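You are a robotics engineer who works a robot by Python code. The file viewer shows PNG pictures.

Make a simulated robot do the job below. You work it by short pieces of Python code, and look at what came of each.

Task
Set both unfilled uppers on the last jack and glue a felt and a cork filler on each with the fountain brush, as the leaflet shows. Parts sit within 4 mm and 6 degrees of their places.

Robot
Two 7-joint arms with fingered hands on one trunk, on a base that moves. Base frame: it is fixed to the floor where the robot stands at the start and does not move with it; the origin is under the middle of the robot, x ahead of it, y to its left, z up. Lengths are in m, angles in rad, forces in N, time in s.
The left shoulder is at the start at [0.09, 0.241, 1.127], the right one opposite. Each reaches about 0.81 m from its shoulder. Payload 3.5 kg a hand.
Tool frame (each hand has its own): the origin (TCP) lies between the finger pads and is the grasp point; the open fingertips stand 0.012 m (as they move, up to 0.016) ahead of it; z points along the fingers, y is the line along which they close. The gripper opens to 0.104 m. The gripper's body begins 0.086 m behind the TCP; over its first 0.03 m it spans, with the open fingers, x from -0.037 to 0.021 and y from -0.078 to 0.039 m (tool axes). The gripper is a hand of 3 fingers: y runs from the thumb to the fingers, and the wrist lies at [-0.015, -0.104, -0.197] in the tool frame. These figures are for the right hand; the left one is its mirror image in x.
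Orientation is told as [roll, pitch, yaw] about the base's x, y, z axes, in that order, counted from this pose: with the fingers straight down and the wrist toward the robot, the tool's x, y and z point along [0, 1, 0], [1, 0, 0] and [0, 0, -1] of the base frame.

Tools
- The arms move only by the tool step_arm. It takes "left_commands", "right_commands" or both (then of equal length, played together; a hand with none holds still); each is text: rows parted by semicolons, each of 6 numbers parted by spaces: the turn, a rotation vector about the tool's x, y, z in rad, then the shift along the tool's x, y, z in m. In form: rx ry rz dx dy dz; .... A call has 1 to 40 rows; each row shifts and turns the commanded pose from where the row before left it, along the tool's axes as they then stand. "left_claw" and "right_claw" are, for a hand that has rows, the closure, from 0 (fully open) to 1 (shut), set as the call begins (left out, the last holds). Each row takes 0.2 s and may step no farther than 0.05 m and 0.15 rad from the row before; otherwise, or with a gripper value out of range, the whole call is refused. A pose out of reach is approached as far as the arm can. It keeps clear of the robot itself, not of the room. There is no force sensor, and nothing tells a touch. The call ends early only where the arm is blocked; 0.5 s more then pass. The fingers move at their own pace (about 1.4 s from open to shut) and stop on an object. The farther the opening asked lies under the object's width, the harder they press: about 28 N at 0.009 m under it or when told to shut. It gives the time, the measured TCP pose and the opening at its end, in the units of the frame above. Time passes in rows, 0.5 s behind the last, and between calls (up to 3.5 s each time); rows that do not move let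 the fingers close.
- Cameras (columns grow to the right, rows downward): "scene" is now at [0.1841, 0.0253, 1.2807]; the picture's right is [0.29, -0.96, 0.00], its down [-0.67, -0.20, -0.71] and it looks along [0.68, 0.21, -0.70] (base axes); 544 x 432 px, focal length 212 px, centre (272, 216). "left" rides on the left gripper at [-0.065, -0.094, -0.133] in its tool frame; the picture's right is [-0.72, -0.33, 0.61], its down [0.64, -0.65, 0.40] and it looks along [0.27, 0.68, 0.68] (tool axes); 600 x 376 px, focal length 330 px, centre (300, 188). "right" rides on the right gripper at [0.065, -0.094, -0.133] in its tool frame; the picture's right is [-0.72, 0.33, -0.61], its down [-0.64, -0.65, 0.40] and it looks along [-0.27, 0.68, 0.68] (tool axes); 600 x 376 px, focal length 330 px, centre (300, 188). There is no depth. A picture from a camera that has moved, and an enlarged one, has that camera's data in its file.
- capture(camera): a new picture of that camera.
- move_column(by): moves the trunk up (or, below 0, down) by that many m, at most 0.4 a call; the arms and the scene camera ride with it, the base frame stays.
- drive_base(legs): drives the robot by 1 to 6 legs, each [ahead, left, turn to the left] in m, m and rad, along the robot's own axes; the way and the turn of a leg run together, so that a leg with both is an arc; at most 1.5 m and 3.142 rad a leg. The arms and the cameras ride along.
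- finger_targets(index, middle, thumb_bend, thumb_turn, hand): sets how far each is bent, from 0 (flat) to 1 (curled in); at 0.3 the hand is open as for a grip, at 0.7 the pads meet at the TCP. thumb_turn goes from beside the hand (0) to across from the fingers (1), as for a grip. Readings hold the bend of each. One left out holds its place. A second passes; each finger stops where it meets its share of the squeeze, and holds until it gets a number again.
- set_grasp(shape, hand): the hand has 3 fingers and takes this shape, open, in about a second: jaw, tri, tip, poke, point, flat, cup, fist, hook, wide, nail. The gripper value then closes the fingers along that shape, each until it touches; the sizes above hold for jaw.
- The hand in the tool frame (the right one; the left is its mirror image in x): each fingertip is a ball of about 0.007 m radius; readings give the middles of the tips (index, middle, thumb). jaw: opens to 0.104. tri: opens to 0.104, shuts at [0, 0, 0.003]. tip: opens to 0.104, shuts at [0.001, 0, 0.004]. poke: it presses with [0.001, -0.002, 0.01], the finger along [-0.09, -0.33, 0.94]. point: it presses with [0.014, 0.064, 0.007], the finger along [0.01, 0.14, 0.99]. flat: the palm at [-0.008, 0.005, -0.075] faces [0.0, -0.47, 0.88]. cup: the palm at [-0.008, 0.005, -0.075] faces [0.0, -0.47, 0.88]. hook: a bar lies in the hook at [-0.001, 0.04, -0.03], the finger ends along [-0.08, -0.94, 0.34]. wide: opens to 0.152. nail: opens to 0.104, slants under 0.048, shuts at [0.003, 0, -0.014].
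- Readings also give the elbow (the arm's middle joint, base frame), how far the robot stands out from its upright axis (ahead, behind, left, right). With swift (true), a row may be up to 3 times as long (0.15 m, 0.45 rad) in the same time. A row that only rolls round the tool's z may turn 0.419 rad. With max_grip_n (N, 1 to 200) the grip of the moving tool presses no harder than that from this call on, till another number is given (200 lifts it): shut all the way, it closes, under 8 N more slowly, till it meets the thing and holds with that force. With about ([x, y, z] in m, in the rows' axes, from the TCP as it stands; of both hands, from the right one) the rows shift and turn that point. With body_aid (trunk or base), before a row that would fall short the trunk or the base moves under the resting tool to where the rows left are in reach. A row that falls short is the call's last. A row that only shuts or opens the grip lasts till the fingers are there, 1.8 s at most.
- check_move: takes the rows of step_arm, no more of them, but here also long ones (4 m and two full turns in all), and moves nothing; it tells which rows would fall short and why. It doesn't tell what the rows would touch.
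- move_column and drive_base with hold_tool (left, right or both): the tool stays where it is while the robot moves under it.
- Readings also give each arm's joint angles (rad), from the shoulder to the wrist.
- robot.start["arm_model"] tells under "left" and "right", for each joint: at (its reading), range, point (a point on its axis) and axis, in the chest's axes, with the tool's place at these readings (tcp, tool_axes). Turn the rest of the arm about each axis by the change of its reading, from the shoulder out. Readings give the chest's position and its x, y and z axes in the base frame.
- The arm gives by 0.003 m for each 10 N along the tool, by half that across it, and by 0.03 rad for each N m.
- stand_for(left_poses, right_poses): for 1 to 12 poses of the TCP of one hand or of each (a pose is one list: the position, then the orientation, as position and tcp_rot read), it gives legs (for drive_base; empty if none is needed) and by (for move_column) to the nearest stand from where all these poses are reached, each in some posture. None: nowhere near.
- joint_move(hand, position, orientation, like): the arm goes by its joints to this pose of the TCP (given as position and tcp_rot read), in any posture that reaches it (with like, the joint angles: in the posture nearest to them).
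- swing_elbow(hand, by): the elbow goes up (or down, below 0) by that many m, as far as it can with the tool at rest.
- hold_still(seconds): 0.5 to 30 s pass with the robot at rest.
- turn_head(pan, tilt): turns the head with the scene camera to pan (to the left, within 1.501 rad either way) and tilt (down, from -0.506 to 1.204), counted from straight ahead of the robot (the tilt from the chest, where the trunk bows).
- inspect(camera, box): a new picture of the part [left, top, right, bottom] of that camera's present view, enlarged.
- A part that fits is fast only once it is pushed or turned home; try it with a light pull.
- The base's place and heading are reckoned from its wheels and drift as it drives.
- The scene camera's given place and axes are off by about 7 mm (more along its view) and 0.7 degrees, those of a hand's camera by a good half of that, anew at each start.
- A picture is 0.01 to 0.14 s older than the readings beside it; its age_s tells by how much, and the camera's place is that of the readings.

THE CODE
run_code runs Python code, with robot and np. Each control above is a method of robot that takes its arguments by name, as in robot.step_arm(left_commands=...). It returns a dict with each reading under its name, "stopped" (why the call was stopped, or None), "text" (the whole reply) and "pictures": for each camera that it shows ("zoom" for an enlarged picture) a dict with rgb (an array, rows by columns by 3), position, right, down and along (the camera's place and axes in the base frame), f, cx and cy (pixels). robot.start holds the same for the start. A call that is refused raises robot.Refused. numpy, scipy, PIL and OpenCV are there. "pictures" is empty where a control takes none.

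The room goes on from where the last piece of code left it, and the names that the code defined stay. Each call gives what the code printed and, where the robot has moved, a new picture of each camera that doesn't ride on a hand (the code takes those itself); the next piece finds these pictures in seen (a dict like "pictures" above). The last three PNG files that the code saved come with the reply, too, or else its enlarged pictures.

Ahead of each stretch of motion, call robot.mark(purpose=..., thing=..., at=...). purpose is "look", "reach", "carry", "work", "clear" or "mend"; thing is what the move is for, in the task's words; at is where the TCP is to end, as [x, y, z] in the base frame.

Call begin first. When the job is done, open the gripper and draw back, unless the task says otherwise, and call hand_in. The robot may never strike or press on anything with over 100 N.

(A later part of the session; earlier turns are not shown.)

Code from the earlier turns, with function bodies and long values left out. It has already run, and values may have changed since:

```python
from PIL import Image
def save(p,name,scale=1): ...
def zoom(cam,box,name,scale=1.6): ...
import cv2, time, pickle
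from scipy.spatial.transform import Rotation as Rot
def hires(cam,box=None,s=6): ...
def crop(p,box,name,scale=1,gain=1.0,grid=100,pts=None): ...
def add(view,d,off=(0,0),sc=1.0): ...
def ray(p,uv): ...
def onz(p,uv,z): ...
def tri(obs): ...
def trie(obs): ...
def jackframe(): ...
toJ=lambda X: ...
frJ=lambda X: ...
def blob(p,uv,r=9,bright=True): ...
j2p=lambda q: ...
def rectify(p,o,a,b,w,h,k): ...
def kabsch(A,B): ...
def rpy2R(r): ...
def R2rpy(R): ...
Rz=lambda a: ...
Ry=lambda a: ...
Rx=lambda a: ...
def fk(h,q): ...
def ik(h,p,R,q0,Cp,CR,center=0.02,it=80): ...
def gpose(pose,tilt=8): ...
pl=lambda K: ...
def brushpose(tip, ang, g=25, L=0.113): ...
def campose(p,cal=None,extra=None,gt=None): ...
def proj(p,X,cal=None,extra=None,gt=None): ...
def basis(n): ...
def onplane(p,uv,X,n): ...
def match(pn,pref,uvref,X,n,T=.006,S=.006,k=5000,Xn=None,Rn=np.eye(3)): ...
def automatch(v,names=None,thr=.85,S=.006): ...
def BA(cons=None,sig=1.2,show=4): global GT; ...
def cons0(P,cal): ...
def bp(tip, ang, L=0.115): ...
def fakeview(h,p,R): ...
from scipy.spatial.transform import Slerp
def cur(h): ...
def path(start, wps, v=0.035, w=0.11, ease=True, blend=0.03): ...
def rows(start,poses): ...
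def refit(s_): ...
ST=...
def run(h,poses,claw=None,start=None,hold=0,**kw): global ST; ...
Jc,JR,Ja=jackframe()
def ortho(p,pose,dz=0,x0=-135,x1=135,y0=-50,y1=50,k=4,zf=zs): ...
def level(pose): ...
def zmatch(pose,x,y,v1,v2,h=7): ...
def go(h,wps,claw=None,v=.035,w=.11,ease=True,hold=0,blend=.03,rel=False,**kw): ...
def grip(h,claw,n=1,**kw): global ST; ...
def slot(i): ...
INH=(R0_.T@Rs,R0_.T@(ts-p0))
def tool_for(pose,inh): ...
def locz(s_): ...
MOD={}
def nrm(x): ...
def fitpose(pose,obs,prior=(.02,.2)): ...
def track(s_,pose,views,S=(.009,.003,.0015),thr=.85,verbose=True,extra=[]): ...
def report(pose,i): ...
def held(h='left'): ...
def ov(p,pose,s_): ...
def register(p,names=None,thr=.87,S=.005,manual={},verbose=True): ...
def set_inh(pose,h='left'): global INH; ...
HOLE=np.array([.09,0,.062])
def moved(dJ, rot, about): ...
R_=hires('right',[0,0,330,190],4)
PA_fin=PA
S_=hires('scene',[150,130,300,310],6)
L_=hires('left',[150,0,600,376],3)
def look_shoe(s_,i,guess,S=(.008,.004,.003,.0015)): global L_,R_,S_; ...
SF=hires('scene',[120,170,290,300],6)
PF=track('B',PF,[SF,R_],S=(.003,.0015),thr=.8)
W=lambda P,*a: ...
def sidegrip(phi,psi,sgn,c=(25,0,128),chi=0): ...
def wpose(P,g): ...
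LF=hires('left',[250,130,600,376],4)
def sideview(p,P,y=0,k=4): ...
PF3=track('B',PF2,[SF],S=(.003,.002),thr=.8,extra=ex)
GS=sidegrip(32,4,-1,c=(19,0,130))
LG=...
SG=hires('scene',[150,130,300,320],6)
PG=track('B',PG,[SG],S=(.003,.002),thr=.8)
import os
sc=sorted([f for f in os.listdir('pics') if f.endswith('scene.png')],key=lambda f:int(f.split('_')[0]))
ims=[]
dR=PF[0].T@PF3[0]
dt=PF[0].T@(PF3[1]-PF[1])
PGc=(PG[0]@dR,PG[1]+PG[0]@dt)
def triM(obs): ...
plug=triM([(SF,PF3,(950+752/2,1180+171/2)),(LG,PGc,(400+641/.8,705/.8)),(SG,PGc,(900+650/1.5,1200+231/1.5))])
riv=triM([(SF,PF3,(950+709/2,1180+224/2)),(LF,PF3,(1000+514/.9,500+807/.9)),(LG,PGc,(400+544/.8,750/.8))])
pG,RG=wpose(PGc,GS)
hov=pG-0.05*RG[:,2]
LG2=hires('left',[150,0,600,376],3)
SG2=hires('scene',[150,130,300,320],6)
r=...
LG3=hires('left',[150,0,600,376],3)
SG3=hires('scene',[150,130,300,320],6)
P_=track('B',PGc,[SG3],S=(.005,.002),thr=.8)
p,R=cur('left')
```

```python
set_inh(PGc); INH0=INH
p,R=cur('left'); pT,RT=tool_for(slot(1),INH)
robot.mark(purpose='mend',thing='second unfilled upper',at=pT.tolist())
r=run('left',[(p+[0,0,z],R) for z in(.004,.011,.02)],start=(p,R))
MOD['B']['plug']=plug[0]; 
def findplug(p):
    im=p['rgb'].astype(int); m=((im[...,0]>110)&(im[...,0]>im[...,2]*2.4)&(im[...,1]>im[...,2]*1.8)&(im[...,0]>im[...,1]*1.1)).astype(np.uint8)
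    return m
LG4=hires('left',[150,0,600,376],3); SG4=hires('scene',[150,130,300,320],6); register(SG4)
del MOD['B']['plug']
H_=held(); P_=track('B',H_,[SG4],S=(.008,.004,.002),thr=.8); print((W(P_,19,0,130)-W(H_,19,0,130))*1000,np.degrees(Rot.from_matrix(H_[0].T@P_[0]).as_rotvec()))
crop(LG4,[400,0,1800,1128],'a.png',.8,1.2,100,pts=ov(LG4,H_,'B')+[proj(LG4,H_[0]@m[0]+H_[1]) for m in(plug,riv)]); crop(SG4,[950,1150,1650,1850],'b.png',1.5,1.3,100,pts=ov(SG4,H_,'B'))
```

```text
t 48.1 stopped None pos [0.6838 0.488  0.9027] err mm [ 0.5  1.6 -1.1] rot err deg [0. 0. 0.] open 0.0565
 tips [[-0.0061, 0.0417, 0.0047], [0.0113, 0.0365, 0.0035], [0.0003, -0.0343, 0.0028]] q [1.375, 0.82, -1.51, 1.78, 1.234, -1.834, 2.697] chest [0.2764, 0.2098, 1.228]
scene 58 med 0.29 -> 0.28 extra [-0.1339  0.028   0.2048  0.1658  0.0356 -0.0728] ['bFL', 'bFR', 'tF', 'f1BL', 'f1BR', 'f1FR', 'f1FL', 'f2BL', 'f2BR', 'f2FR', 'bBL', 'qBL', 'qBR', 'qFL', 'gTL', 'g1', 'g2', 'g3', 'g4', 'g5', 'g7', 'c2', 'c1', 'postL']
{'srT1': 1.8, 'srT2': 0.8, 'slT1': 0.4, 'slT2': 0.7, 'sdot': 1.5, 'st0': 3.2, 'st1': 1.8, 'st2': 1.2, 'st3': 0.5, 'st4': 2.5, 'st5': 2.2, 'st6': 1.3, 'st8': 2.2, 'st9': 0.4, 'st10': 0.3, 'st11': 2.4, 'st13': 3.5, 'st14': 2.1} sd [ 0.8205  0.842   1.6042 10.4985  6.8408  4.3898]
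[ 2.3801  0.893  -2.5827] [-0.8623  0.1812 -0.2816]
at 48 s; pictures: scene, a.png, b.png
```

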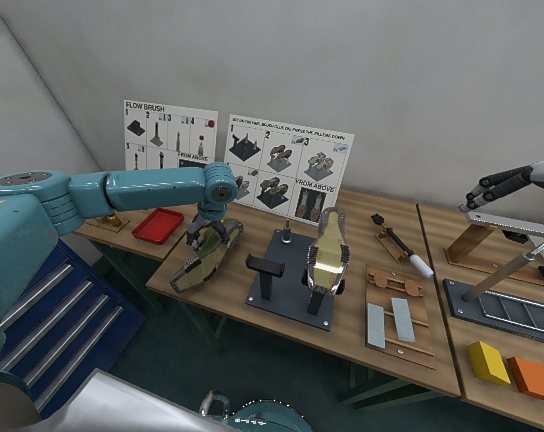

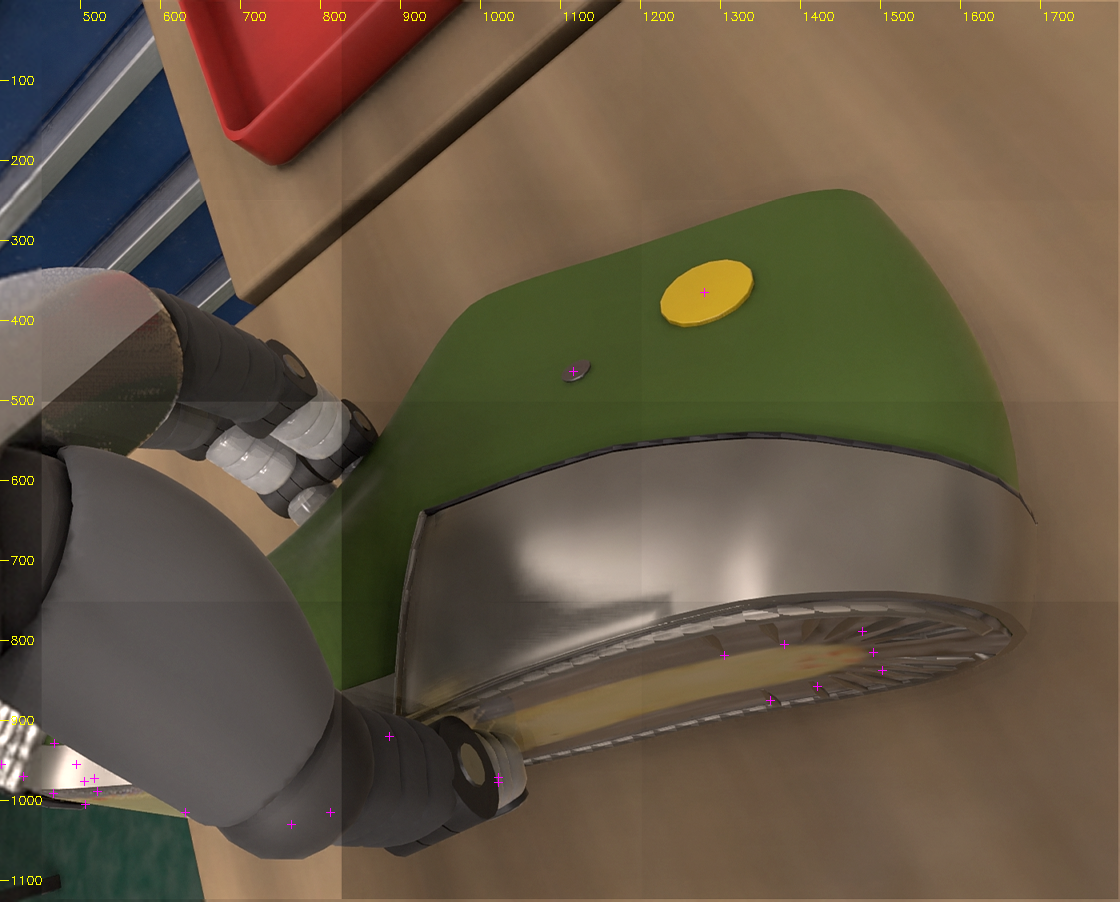

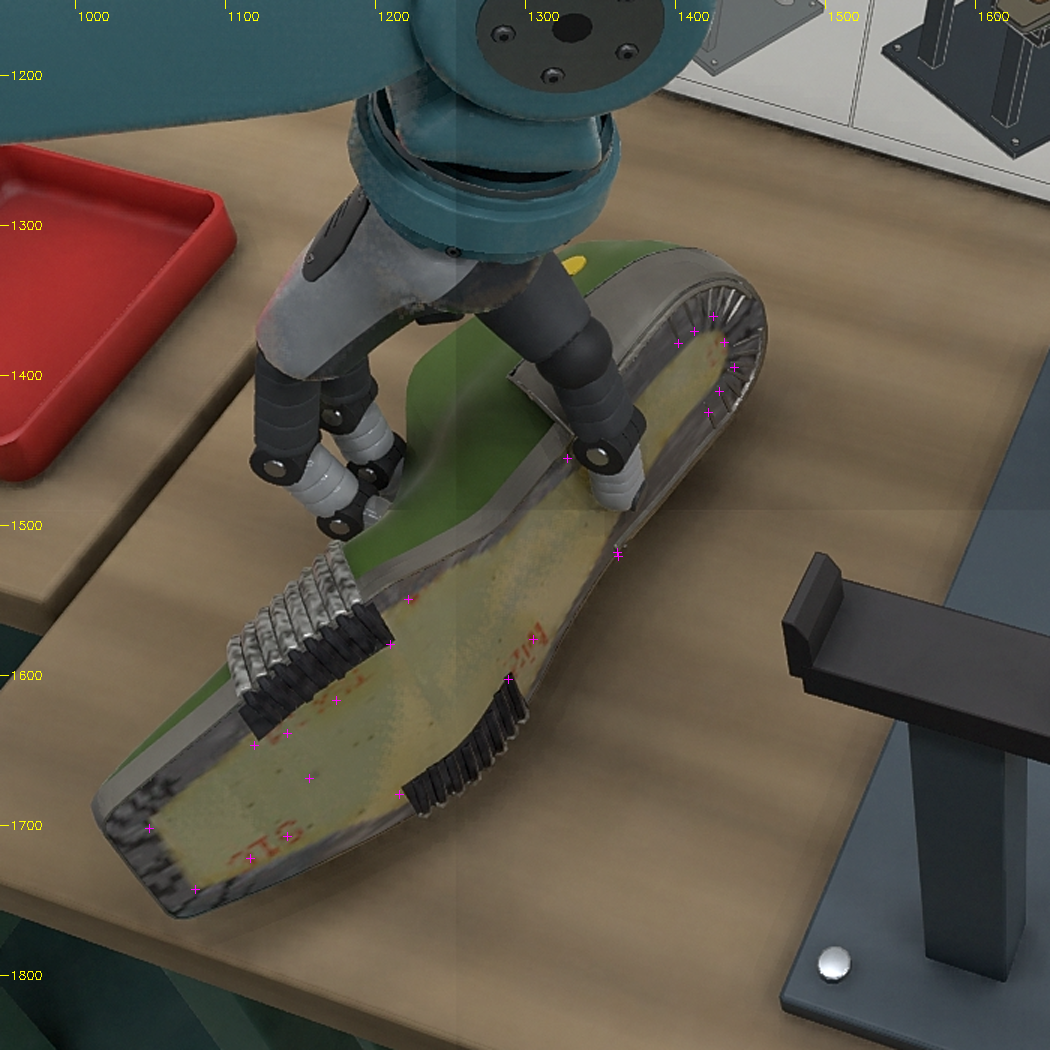

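```python
p0,Rc=cur('left'); sl=Slerp([0,1],Rot.from_matrix([Rc,RT]))
wps=[(p0+[0.005,0,.035],sl(.2).as_matrix()),(np.array([pT[0],.45,pT[2]+.045]),RT)]
ps=path(cur('left'),wps,v=.025,w=.12,blend=.015); print(len(ps),pT)
c=robot.check_move(left_commands=rows(cur('left'),ps+[(pT+[0,0,.055],RT),(pT,RT),(pT+[0,.08,0],RT)])); print(c['text'])
if c['text'].startswith('every row'):
    r=run('left',ps,start=cur('left'))
    LG5=hires('left',[150,0,600,376],3); SG5=hires('scene',[140,130,300,300],6); register(SG5); register(LG5)
    H_=held(); P_=track('B',H_,[SG5],S=(.01,.004,.002),thr=.8); report(H_,1); report(P_,1)
    crop(LG5,[400,0,1800,1128],'a.png',.8,1.2,100,pts=ov(LG5,H_,'B')+[proj(LG5,H_[0]@m[0]+H_[1]) for m in(plug,riv)]); crop(SG5,[850,850,1750,1750],'b.png',1.2,1.3,100,pts=ov(SG5,H_,'B'))
```

```text
13 [0.7236 0.3107 0.9965]
every row is in reach
left fingertips at the last pose, as now bent (base frame): [[0.706, 0.385, 0.957], [0.694, 0.385, 0.971], [0.741, 0.387, 1.025]]
t 52.0 stopped None pos [0.7225 0.4485 1.0409] err mm [-1.1418 -1.5    -0.6221] rot err deg [-0.0192  0.2877  0.1411] open 0.0556
 tips [[-0.0061, 0.0417, 0.0047], [0.0113, 0.0365, 0.0035], [-0.0007, -0.033, 0.003]] q [1.203, 0.946, -1.058, 1.239, 2.279, -1.681, 2.199] chest [0.2766, 0.2098, 1.2276]
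scene 59 med 0.3 -> 0.23 extra [-0.1642 -0.1043  0.3187 -0.0591  0.1944 -0.0048] ['bFL', 'bFR', 'tF', 'f1BL', 'f1BR', 'f1FR', 'f1FL', 'f2BL', 'f2BR', 'f2FR', 'f2FL', 'bBL', 'qBL', 'qBR', 'qFL', 'gTL', 'g1', 'g2', 'g3', 'g4', 'g5', 'g7', 'c2', 'c1', 'postL']
left 1 med 3.88 -> 0.37 extra [ 0.4728  0.4881  0.0817 -1.2501  1.1916  0.0614] ['bFL']
{'srT1': 0.3, 'srT2': 0.7, 'slT1': 0.3, 'slT2': 0.6, 'sdot': 0.6, 'st0': 0.6, 'st1': 4.6, 'st2': 0.6, 'st3': 0.2, 'st4': 0.9, 'st5': 2.2, 'st6': 1.2, 'st7': 1.3, 'st8': 0.8, 'st9': 1.1, 'st10': 0.3, 'st12': 1.0, 'st14': 0.8} sd [1.2088 0.8505 1.2281 7.5917 3.5045 3.1535]
euler deg [-0.0247  0.2872  0.141 ] hole [ -4.3147 137.8945  44.0289] heel [ -3.8987 137.9313  44.0279] toe [ -3.7955 137.4726  44.9801]
euler deg [ 0.0567  1.1355 -0.4118] hole [ -0.2513 139.1668  40.1459] heel [  1.3929 139.0729  40.1296] toe [  1.8313 140.4157  43.8909]
at 52 s; pictures: scene, a.png, b.png
```

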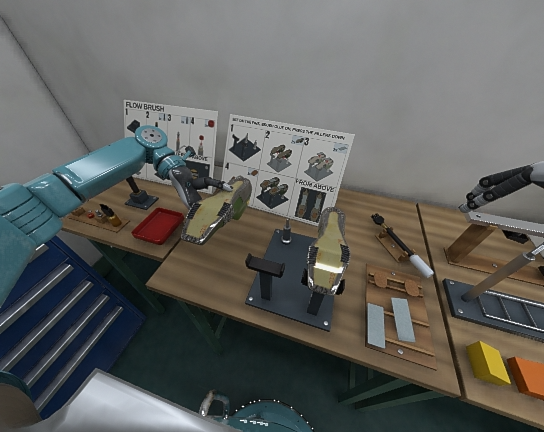

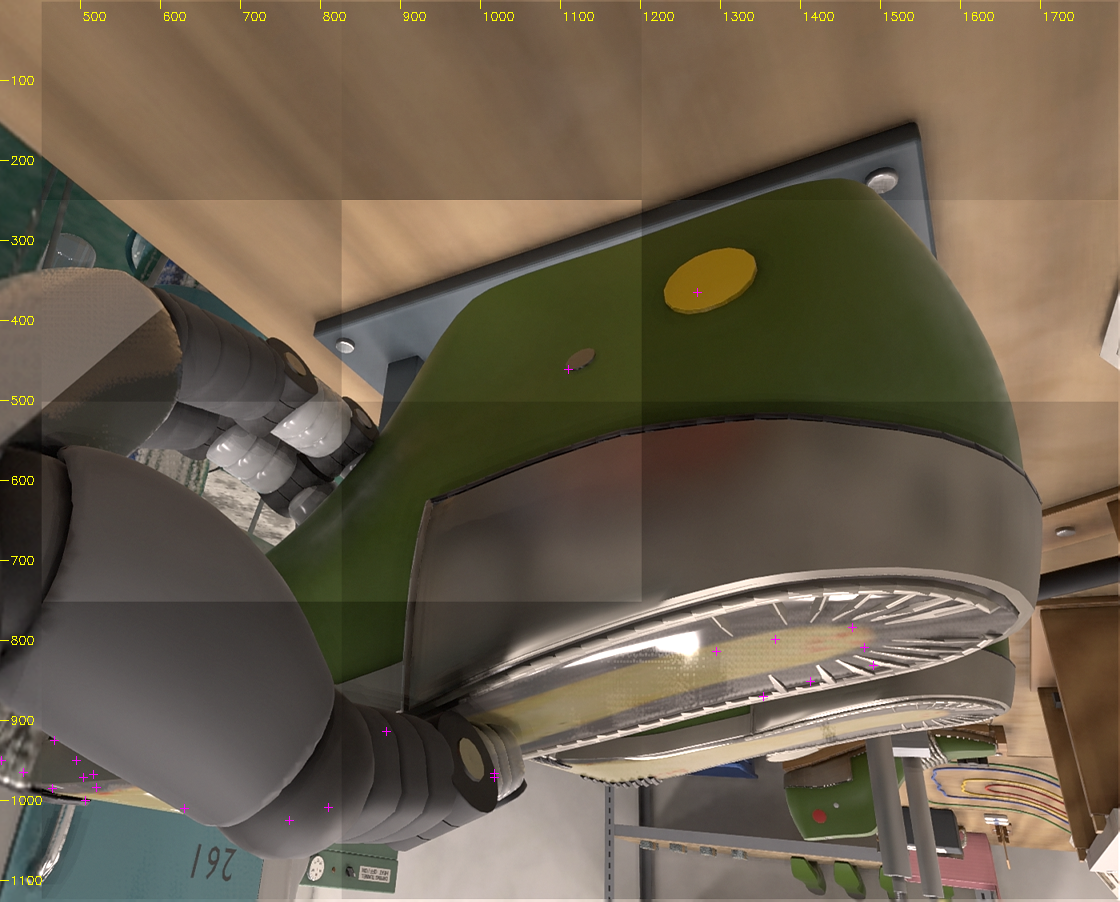

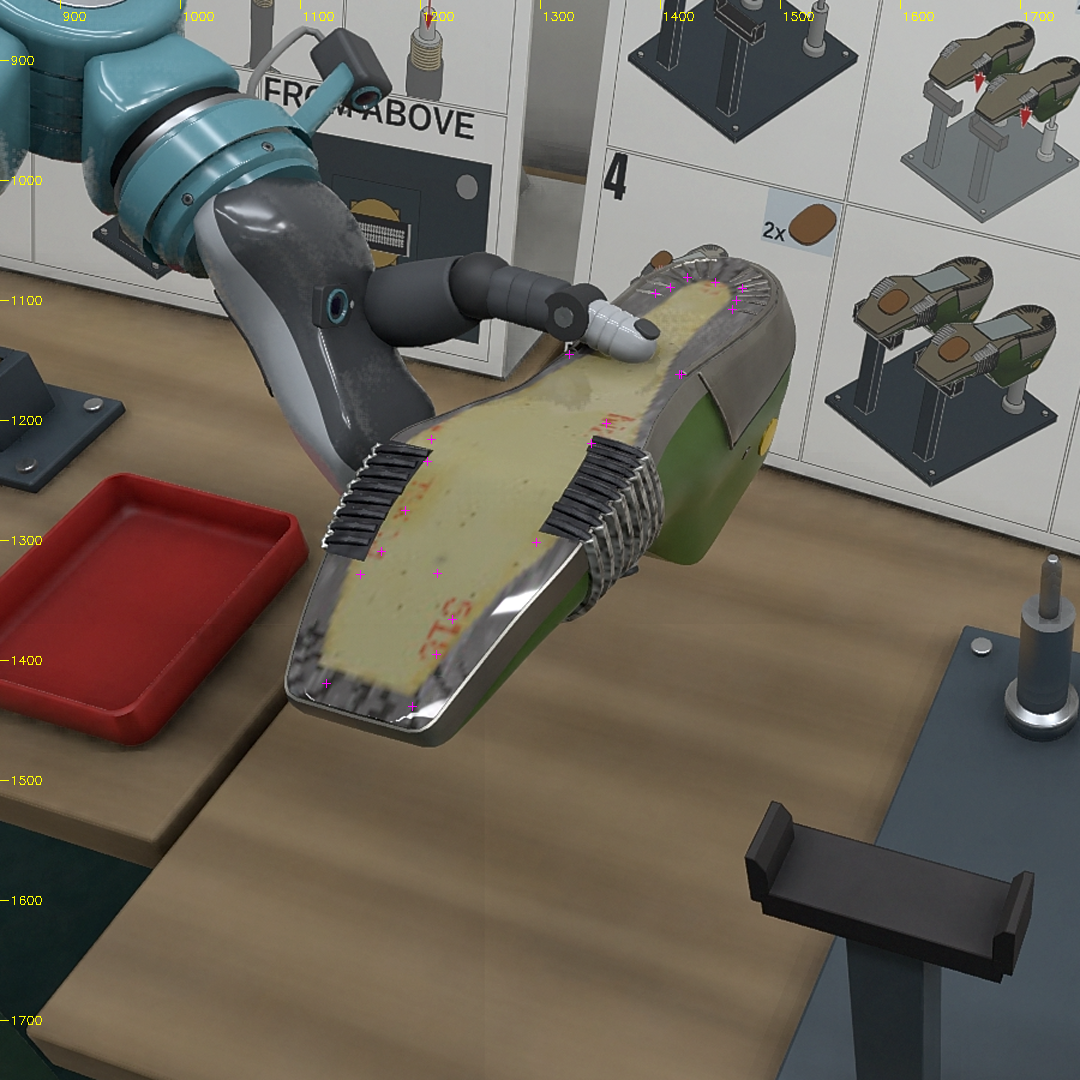

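```python
def plug_obs(p,P):
    out=[]
    uv=proj(p,P[0]@plug[0]+P[1]); im=p['rgb'].astype(float)
    m=((im[...,0]>70)&(im[...,0]>im[...,2]*2.6)&(im[...,0]>im[...,1]*1.15)).astype(np.uint8)
    n_,lab,stt,cen=cv2.connectedComponentsWithStats(m)
    c=[(np.linalg.norm(cen[i]-uv),i) for i in range(1,n_) if stt[i,4]>1500]
    if c and min(c)[0]<80: out.append((p,plug[0],cen[min(c)[1]]+.5))
    print('plug',uv,out[0][2] if out else None); return out
ex=plug_obs(LG5,H_)+[(LG5,riv[0],np.array([400+581/.8,359/.8]))]
PB=track('B',P_,[SG5,LG5],S=(.003,.002),thr=.8,extra=ex); report(PB,1)
set_inh(PB)
tgt=(JR@Ry(-.5),None); tgt=(tgt[0],frJ([.091,.058,.062])-tgt[0]@HOLE)
pT,RT=tool_for(tgt,INH); p0,Rc=cur('left')
r=go('left',[(np.array([pT[0],.40,pT[2]+.055]),RT),(pT+[0,.015,.055],RT),(pT+[0,0,.042],RT)],v=.028,blend=.012)
def look_B():
    global S_,R_,L_
    S_=hires('scene',[200,130,380,340],6); R_=hires('right',[0,0,330,190],4); L_=hires('left',[150,0,600,376],3); register(S_); register(R_); register(L_)
    H_=held(); report(H_,1)
    P1=track('B',H_,[S_],S=(.006,.003,.002),thr=.8); report(P1,1)
    P=track('B',P1,[S_,L_,R_],S=(.004,.003,.002),thr=.82,extra=plug_obs(L_,H_)*3); report(P,1)
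    crop(S_,[1200,900,2200,1800],'b.png',1.1,1.3,100,pts=ov(S_,P,'B'))
    crop(R_,[300,0,1100,450],'c.png',1.6,1.3,100,pts=ov(R_,P,'B')+[proj(R_,P[0]@HOLE+P[1]),proj(R_,P[0]@np.array([.0895,-.026,.0872])+P[1])])
    crop(L_,[400,0,1800,1128],'a.png',.8,1.1,100,pts=ov(L_,P,'B')+[proj(L_,P[0]@m+P[1]) for m in(plug[0],riv[0],HOLE)]+[proj(L_,frJ([.09,.058,z])) for z in(.062,.0935)])
    return P
PB=look_B()
```

```text
plug [1272.4276  365.5794] [1286.8137  349.7347]
{'srT1': 1.1, 'srT2': 0.1, 'slT1': 0.5, 'slT2': 0.7, 'sdot': 1.2, 'st0': 2.3, 'st2': 0.2, 'st3': 0.8, 'st4': 1.5, 'st5': 1.5, 'st6': 0.4, 'st7': 1.9, 'st8': 0.9, 'st9': 0.8, 'st10': 0.2, 'st12': 0.8, 'st14': 1.0, 'lt8': 8.2, 'lt9': 6.7} sd [0.1296 0.1294 0.1486 7.3002 1.6918 1.8407]
euler deg [-0.0372  1.4174 -0.1543] hole [ -2.8736 137.8527  41.8936] heel [ -0.8204 137.9011  41.8682] toe [ -0.2668 138.4243  46.5619]
t 53.7 stopped None pos [0.7201 0.3121 1.0396] err mm [-1.0451  1.6912  1.0085] rot err deg [ 0.2001  0.0257 -0.2084] open 0.0553
 tips [[-0.0061, 0.0417, 0.0047], [0.0113, 0.0365, 0.0035], [-0.0007, -0.033, 0.003]] q [1.206, 0.792, -1.114, 1.496, 2.194, -1.368, 2.442] chest [0.2766, 0.2097, 1.2277]
scene 50 med 0.26 -> 0.21 extra [-0.1605  0.1177  0.2646  0.1124  0.0949  0.0545] ['bFL', 'bFR', 'tF', 'f1BL', 'f1BR', 'f1FR', 'f1FL', 'f2BL', 'f2BR', 'f2FR', 'f2FL', 'qBL', 'qBR', 'gTL', 'g1', 'g2', 'g3', 'g4', 'g5', 'c2', 'c1']
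right 36 med 2.28 -> 0.3 extra [-0.3399 -0.1727  0.14    1.3867  0.8301 -0.2776] ['bFR', 'bBR', 'tB', 'tF', 'f1BL', 'f1BR', 'f1FR', 'f1FL', 'f2BL', 'f2BR', 'f2FR', 'qBL', 'qFR', 'g3', 'g5', 'c2', 'c1']
no landmarks
euler deg [ 0.1995 -0.4699 -0.21  ] hole [-0.1186  1.6482 42.9681] heel [-0.8003  1.3617 42.9648] toe [-0.9569  1.9891 41.4058]
{'srT1': 0.4, 'srT2': 1.3, 'slT1': 0.2, 'slT2': 0.9, 'st3': 1.5, 'st4': 0.9, 'st5': 3.2, 'st6': 0.5, 'st7': 2.0, 'st8': 0.8, 'st10': 0.5, 'st12': 0.9, 'st14': 1.3} sd [1.7099 0.4542 1.7685 9.8746 4.6735 2.8669]
euler deg [ 0.5052 -0.8821 -0.468 ] hole [ 2.6722  1.4073 41.0927] heel [ 1.3885  0.686  41.0796] toe [ 1.1081  2.0639 38.1515]
plug [1282.4821  340.8118] [1288.5008  350.6416]
{'srT1': 1.3, 'srT2': 0.7, 'slT1': 0.5, 'slT2': 1.2, 'st3': 1.6, 'st4': 1.8, 'st5': 2.8, 'st6': 0.2, 'st7': 2.1, 'st8': 0.6, 'st10': 1.6, 'st12': 0.8, 'lt9': 2.0} sd [0.1242 0.1436 0.1514 6.8841 1.7016 2.1219]
euler deg [ 0.1226 -0.7621 -0.4346] hole [ 0.0965 -0.0139 43.5301] heel [-1.0087 -0.1831 43.5226] toe [-1.2528  1.2172 40.9937]
at 54 s; pictures: scene, b.png, c.png, a.png
```

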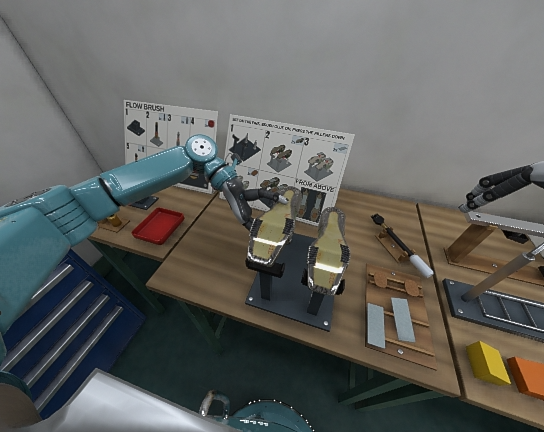

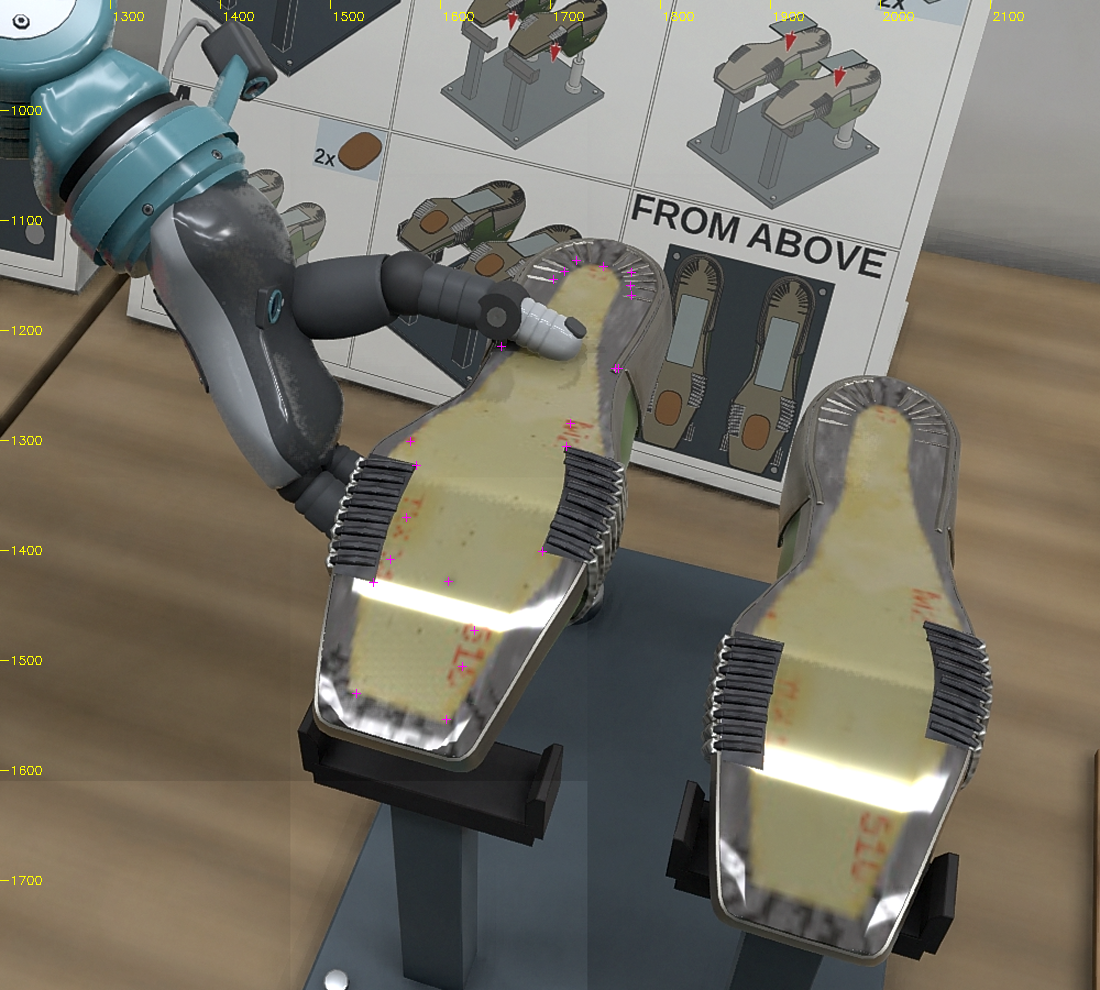

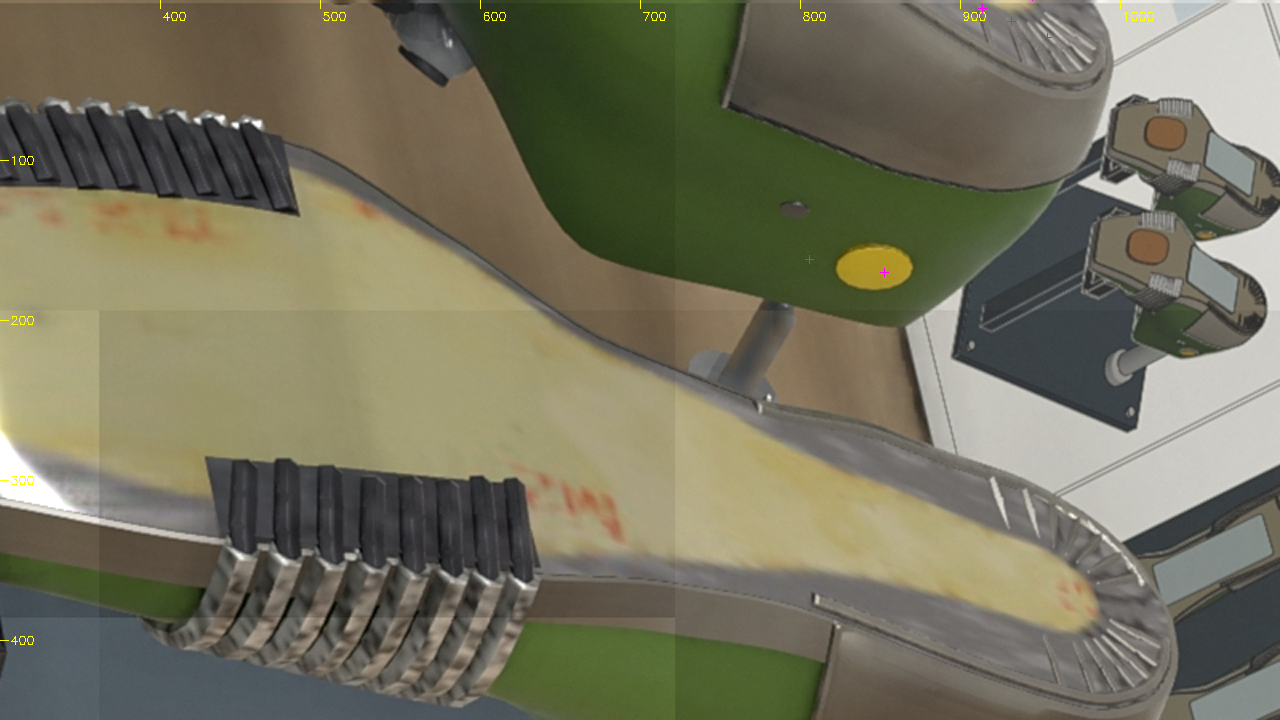

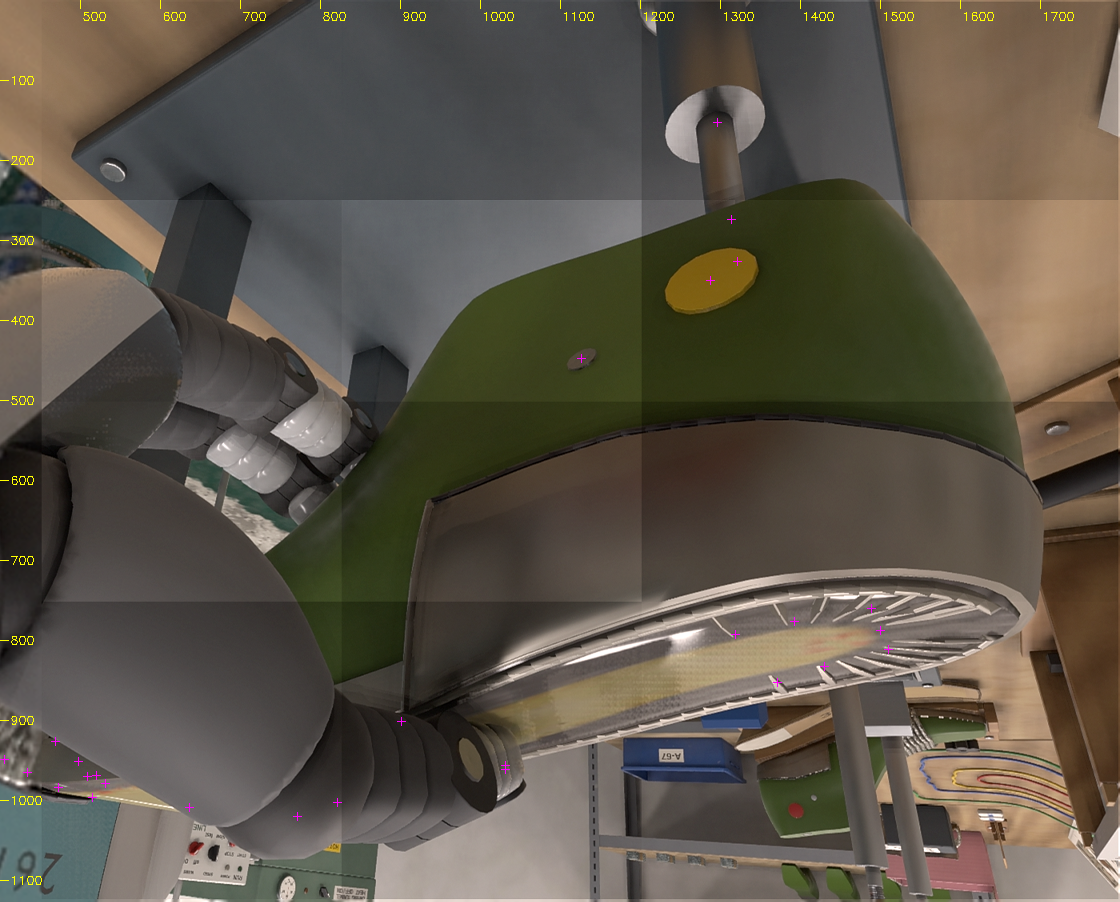

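```python
Mr=np.array([.0895,-.026,.0872])
print('A plug pred',proj(R_,PA_fin[0]@Mr+PA_fin[1]),'obs (886,527)')
XA=PA_fin[0].T@(onplane(R_,(886.5,527.5),PA_fin[0]@Mr+PA_fin[1],PA_fin[0][:,1])-PA_fin[1]); XB=PB[0].T@(onplane(R_,(300+874.5/1.6,267.5/1.6),PB[0]@Mr+PB[1],PB[0][:,1])-PB[1]); print(XA*1000,XB*1000)
d=(XB-XA)*1000
if abs(d[0])<2.5:
    hp=PB[0]@HOLE+PB[1]; set_inh(PB); dx=0.9-0.5*d[0]; print(dx)
    robot.mark(purpose='carry',thing='second unfilled upper',at=pT.tolist())
    ps=[moved([dx,-.3,z],[0,0,.3],hp) for z in(-4,-10,-16,-21)]
    r=run('left',ps,start=cur('left'))
    PB=look_B()
```

```text
A plug pred [891.1906 533.8075] obs (886,527)
[ 85.8614 -26.      90.9498] [ 86.8691 -26.      87.8671]
0.39614245211980403
t 54.9 stopped None pos [0.7218 0.3106 1.0178] err mm [ 1.3293 -0.8072 -0.8   ] rot err deg [0.0867 0.057  0.4215] open 0.0553
 tips [[-0.0061, 0.0417, 0.0047], [0.0113, 0.0365, 0.0035], [-0.0007, -0.033, 0.003]] q [1.169, 0.78, -1.121, 1.473, 2.175, -1.346, 2.409] chest [0.2766, 0.2097, 1.2277]
scene 52 med 0.24 -> 0.16 extra [-0.2333  0.166   0.2753  0.1581  0.2993 -0.0192] ['bFL', 'bFR', 'tF', 'f1BL', 'f1BR', 'f1FR', 'f1FL', 'f2BL', 'f2BR', 'f2FR', 'qBL', 'qBR', 'gTL', 'g1', 'g2', 'g3', 'g4', 'g5', 'c2', 'c1']
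right 37 med 2.48 -> 0.34 extra [-0.2105 -0.1857  0.1851  1.5189  0.581  -0.1224] ['bFR', 'bBR', 'tB', 'tF', 'f1BL', 'f1BR', 'f1FR', 'f1FL', 'f2BL', 'f2BR', 'f2FR', 'qBL', 'qFR', 'g3', 'g5', 'c2', 'c1']
no landmarks
euler deg [ 0.2083 -0.7035  0.2858] hole [ 1.7786 -0.4483 21.6523] heel [ 0.7611 -0.755  21.6455] toe [ 0.5326 -1.7766 19.3111]
{'srT1': 0.4, 'srT2': 1.1, 'slT1': 0.8, 'slT2': 0.8, 'st3': 1.4, 'st4': 1.0, 'st5': 3.9, 'st6': 3.1, 'st7': 0.9, 'st8': 0.7, 'st10': 0.4, 'st12': 1.2, 'st14': 1.2} sd [ 1.7796  0.4655  1.932  10.3541  4.8341  2.9182]
euler deg [ 0.5903 -0.8661 -0.0098] hole [ 4.8238  1.1264 19.0277] heel [ 3.5691  0.2715 19.0138] toe [ 3.2884  0.098  16.1384]
plug [1287.9931  359.3581] [1289.0007  350.4942]
{'srT1': 0.9, 'srT2': 1.0, 'slT1': 0.6, 'slT2': 1.5, 'st3': 1.3, 'st4': 1.1, 'st5': 3.4, 'st6': 3.7, 'st7': 1.5, 'st8': 1.4, 'st10': 0.3, 'st12': 1.4, 'lt8': 8.2, 'lt9': 6.8, 'rt8': 1.9, 'rt10': 0.6, 'rt14': 1.5} sd [0.118  0.1323 0.173  9.6207 1.8121 2.2692]
euler deg [ 0.717  -0.5992  0.1332] hole [ 2.1154  1.0617 21.0379] heel [ 1.2499  0.0211 21.0268] toe [ 1.0523 -0.6714 19.0372]
at 55 s; pictures: scene, b.png, c.png, a.png
```

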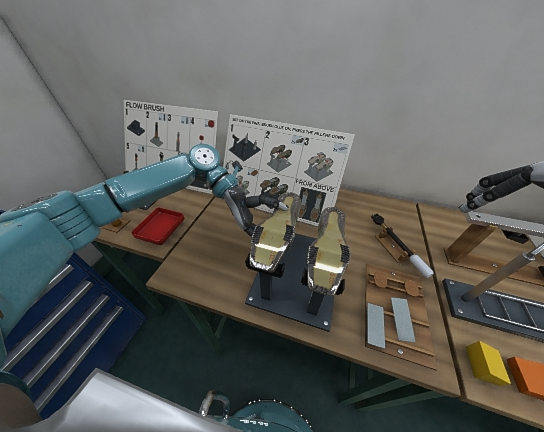

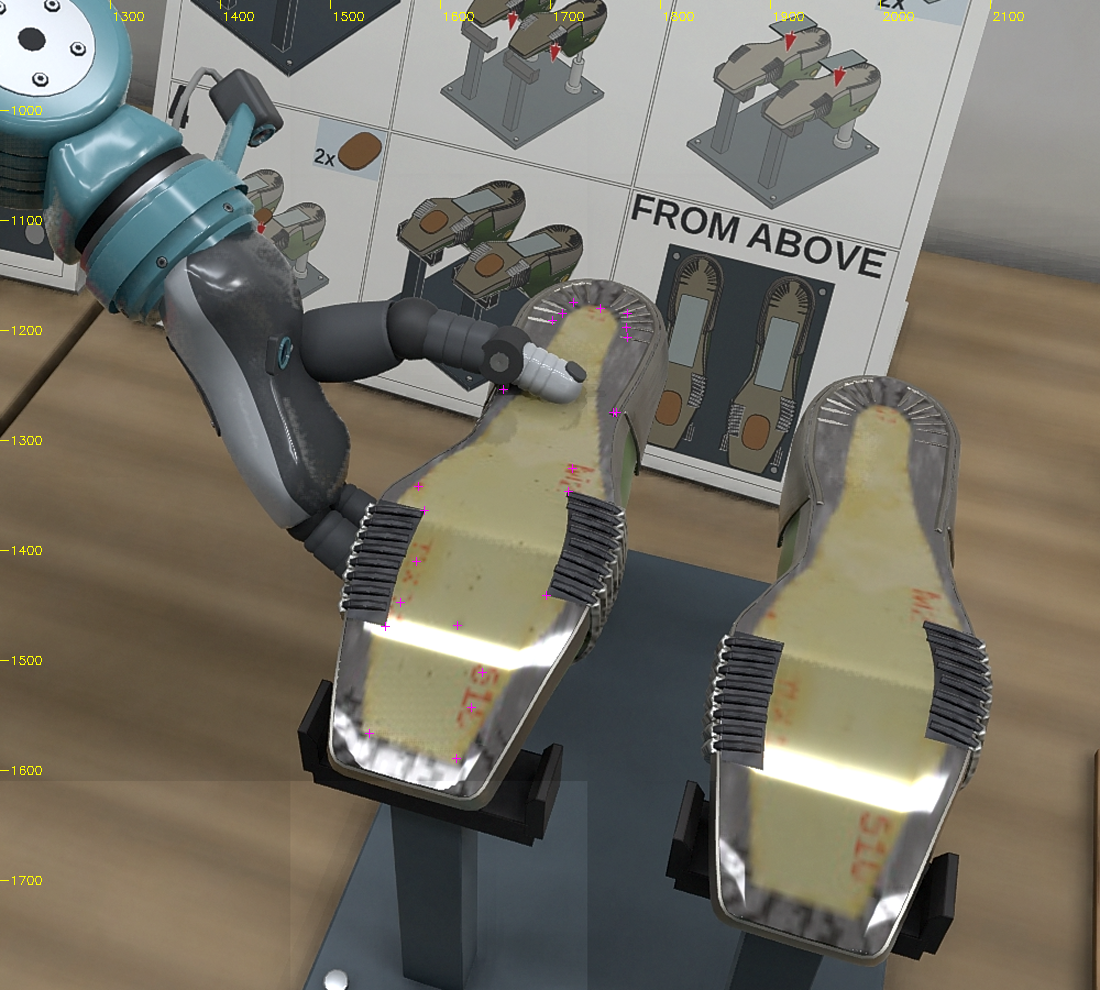

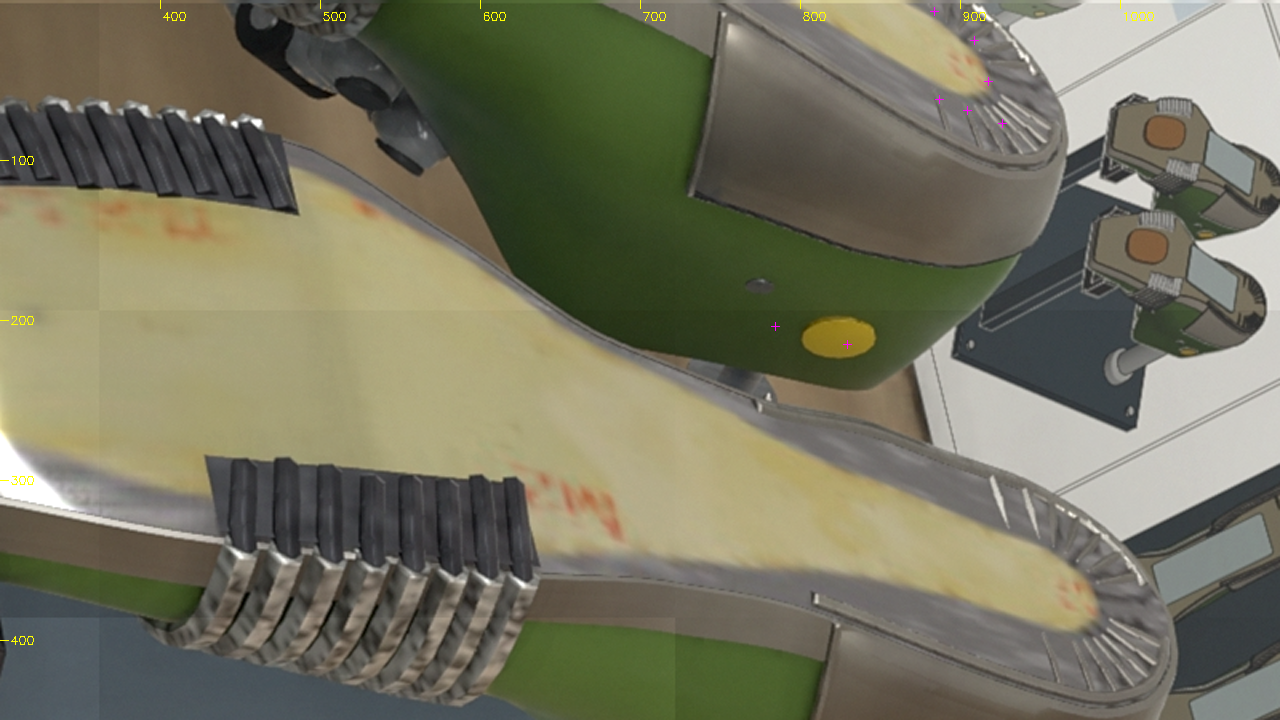

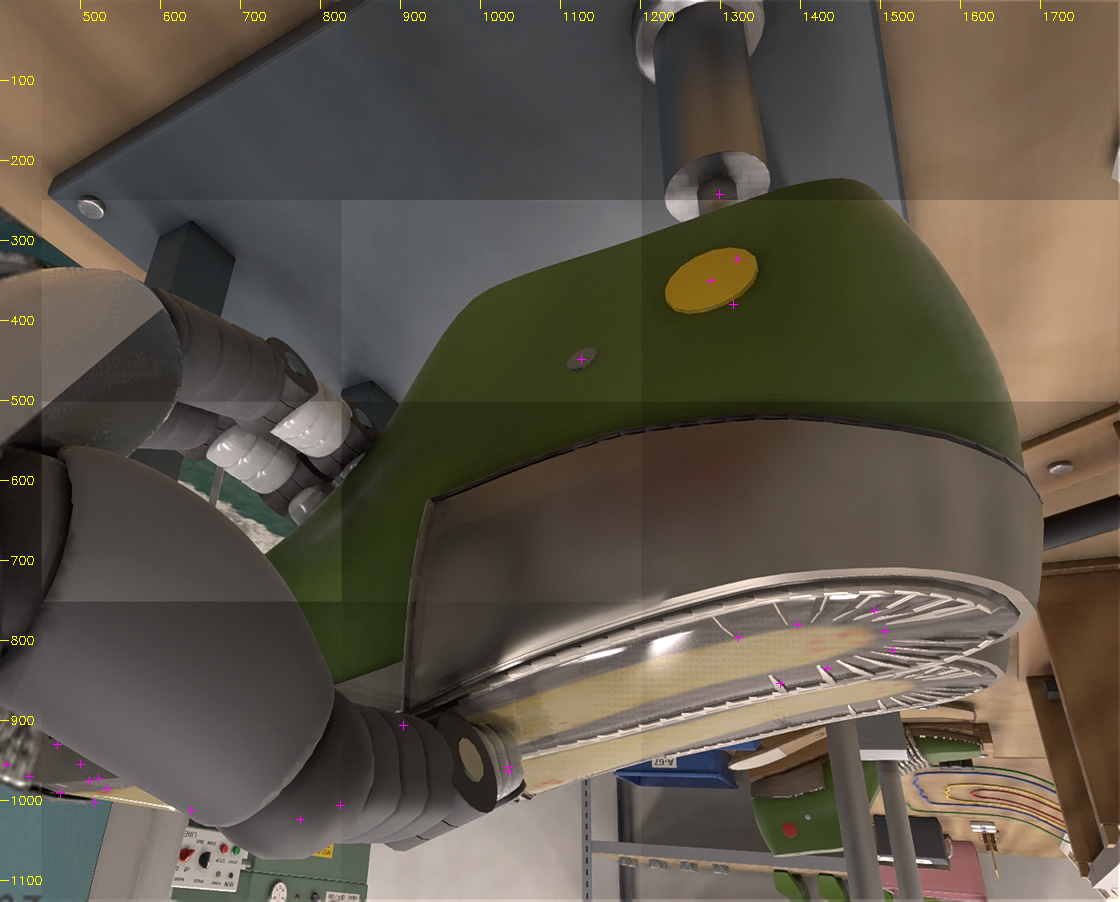

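```python
hp=PB[0]@HOLE+PB[1]; set_inh(PB)
ps=[moved([-.6,0,z],[0,0,-.1],hp) for z in(-5,-12,-18,-22)]
r=run('left',ps,start=cur('left'))
PB=look_B()
```

```text
t 55.9 stopped None pos [0.7197 0.3125 0.9973] err mm [-1.5026  1.7589  1.5   ] rot err deg [-0.1154 -0.0001  0.3137] open 0.0549
 tips [[-0.0061, 0.0417, 0.0047], [0.0113, 0.0365, 0.0035], [0.0002, -0.0331, 0.0027]] q [1.133, 0.771, -1.127, 1.45, 2.162, -1.332, 2.365] chest [0.2765, 0.2097, 1.2278]
scene 53 med 0.12 -> 0.13 extra [-0.1529  0.031   0.3452  0.1581  0.2357 -0.0495] ['bFL', 'bFR', 'tF', 'f1BL', 'f1BR', 'f1FR', 'f1FL', 'f2BL', 'f2BR', 'f2FR', 'qBL', 'qBR', 'gTL', 'g1', 'g2', 'g3', 'g4', 'g5', 'c2', 'c1']
right 36 med 2.26 -> 0.31 extra [-0.3142 -0.1859  0.176   1.3647  0.8237 -0.2809] ['bFR', 'bBR', 'tB', 'tF', 'f1BL', 'f1BR', 'f1FR', 'f1FL', 'f2BL', 'f2BR', 'f2FR', 'qBL', 'qFR', 'g3', 'g5', 'c2', 'c1']
no landmarks
euler deg [ 0.6016 -0.6013  0.3481] hole [-0.0208  3.0514  0.5407] heel [-0.8865  2.1747  0.5315] toe [-1.0811  0.8091 -1.4646]
{'srT1': 0.4, 'srT2': 0.9, 'slT1': 0.5, 'st3': 0.9, 'st4': 1.0, 'st5': 2.9, 'st7': 2.0, 'st8': 0.7, 'st10': 0.3, 'st12': 1.0, 'st14': 1.4} sd [ 1.9312  0.4747  2.2155 11.9433  5.3497  2.9349]
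euler deg [ 0.1375 -0.9928 -0.1062] hole [ 3.705   0.6387 -1.1777] heel [ 2.2665  0.4421 -1.1904] toe [ 1.9487  0.7469 -4.4856]
plug [1280.9033  349.3728] [1292.0084  353.4648]
{'srT1': 0.2, 'srT2': 1.1, 'slT1': 0.7, 'st3': 1.2, 'st4': 0.5, 'st5': 2.2, 'st7': 2.6, 'st8': 2.9, 'st10': 1.8, 'st12': 2.8, 'st14': 0.8, 'llT1': 1.9, 'lt9': 3.8, 'rt8': 1.2, 'rt9': 1.9, 'rt10': 0.1, 'rt12': 0.6, 'rt13': 1.0, 'rt14': 1.2} sd [0.1164 0.1252 0.12   6.6725 1.6855 2.0612]
euler deg [-0.2421 -0.668   0.3085] hole [0.886  0.552  0.4115] heel [-0.0835  0.8976  0.4051] toe [-0.3015 -0.0423 -1.8116]
at 56 s; pictures: scene, b.png, c.png, a.png
```

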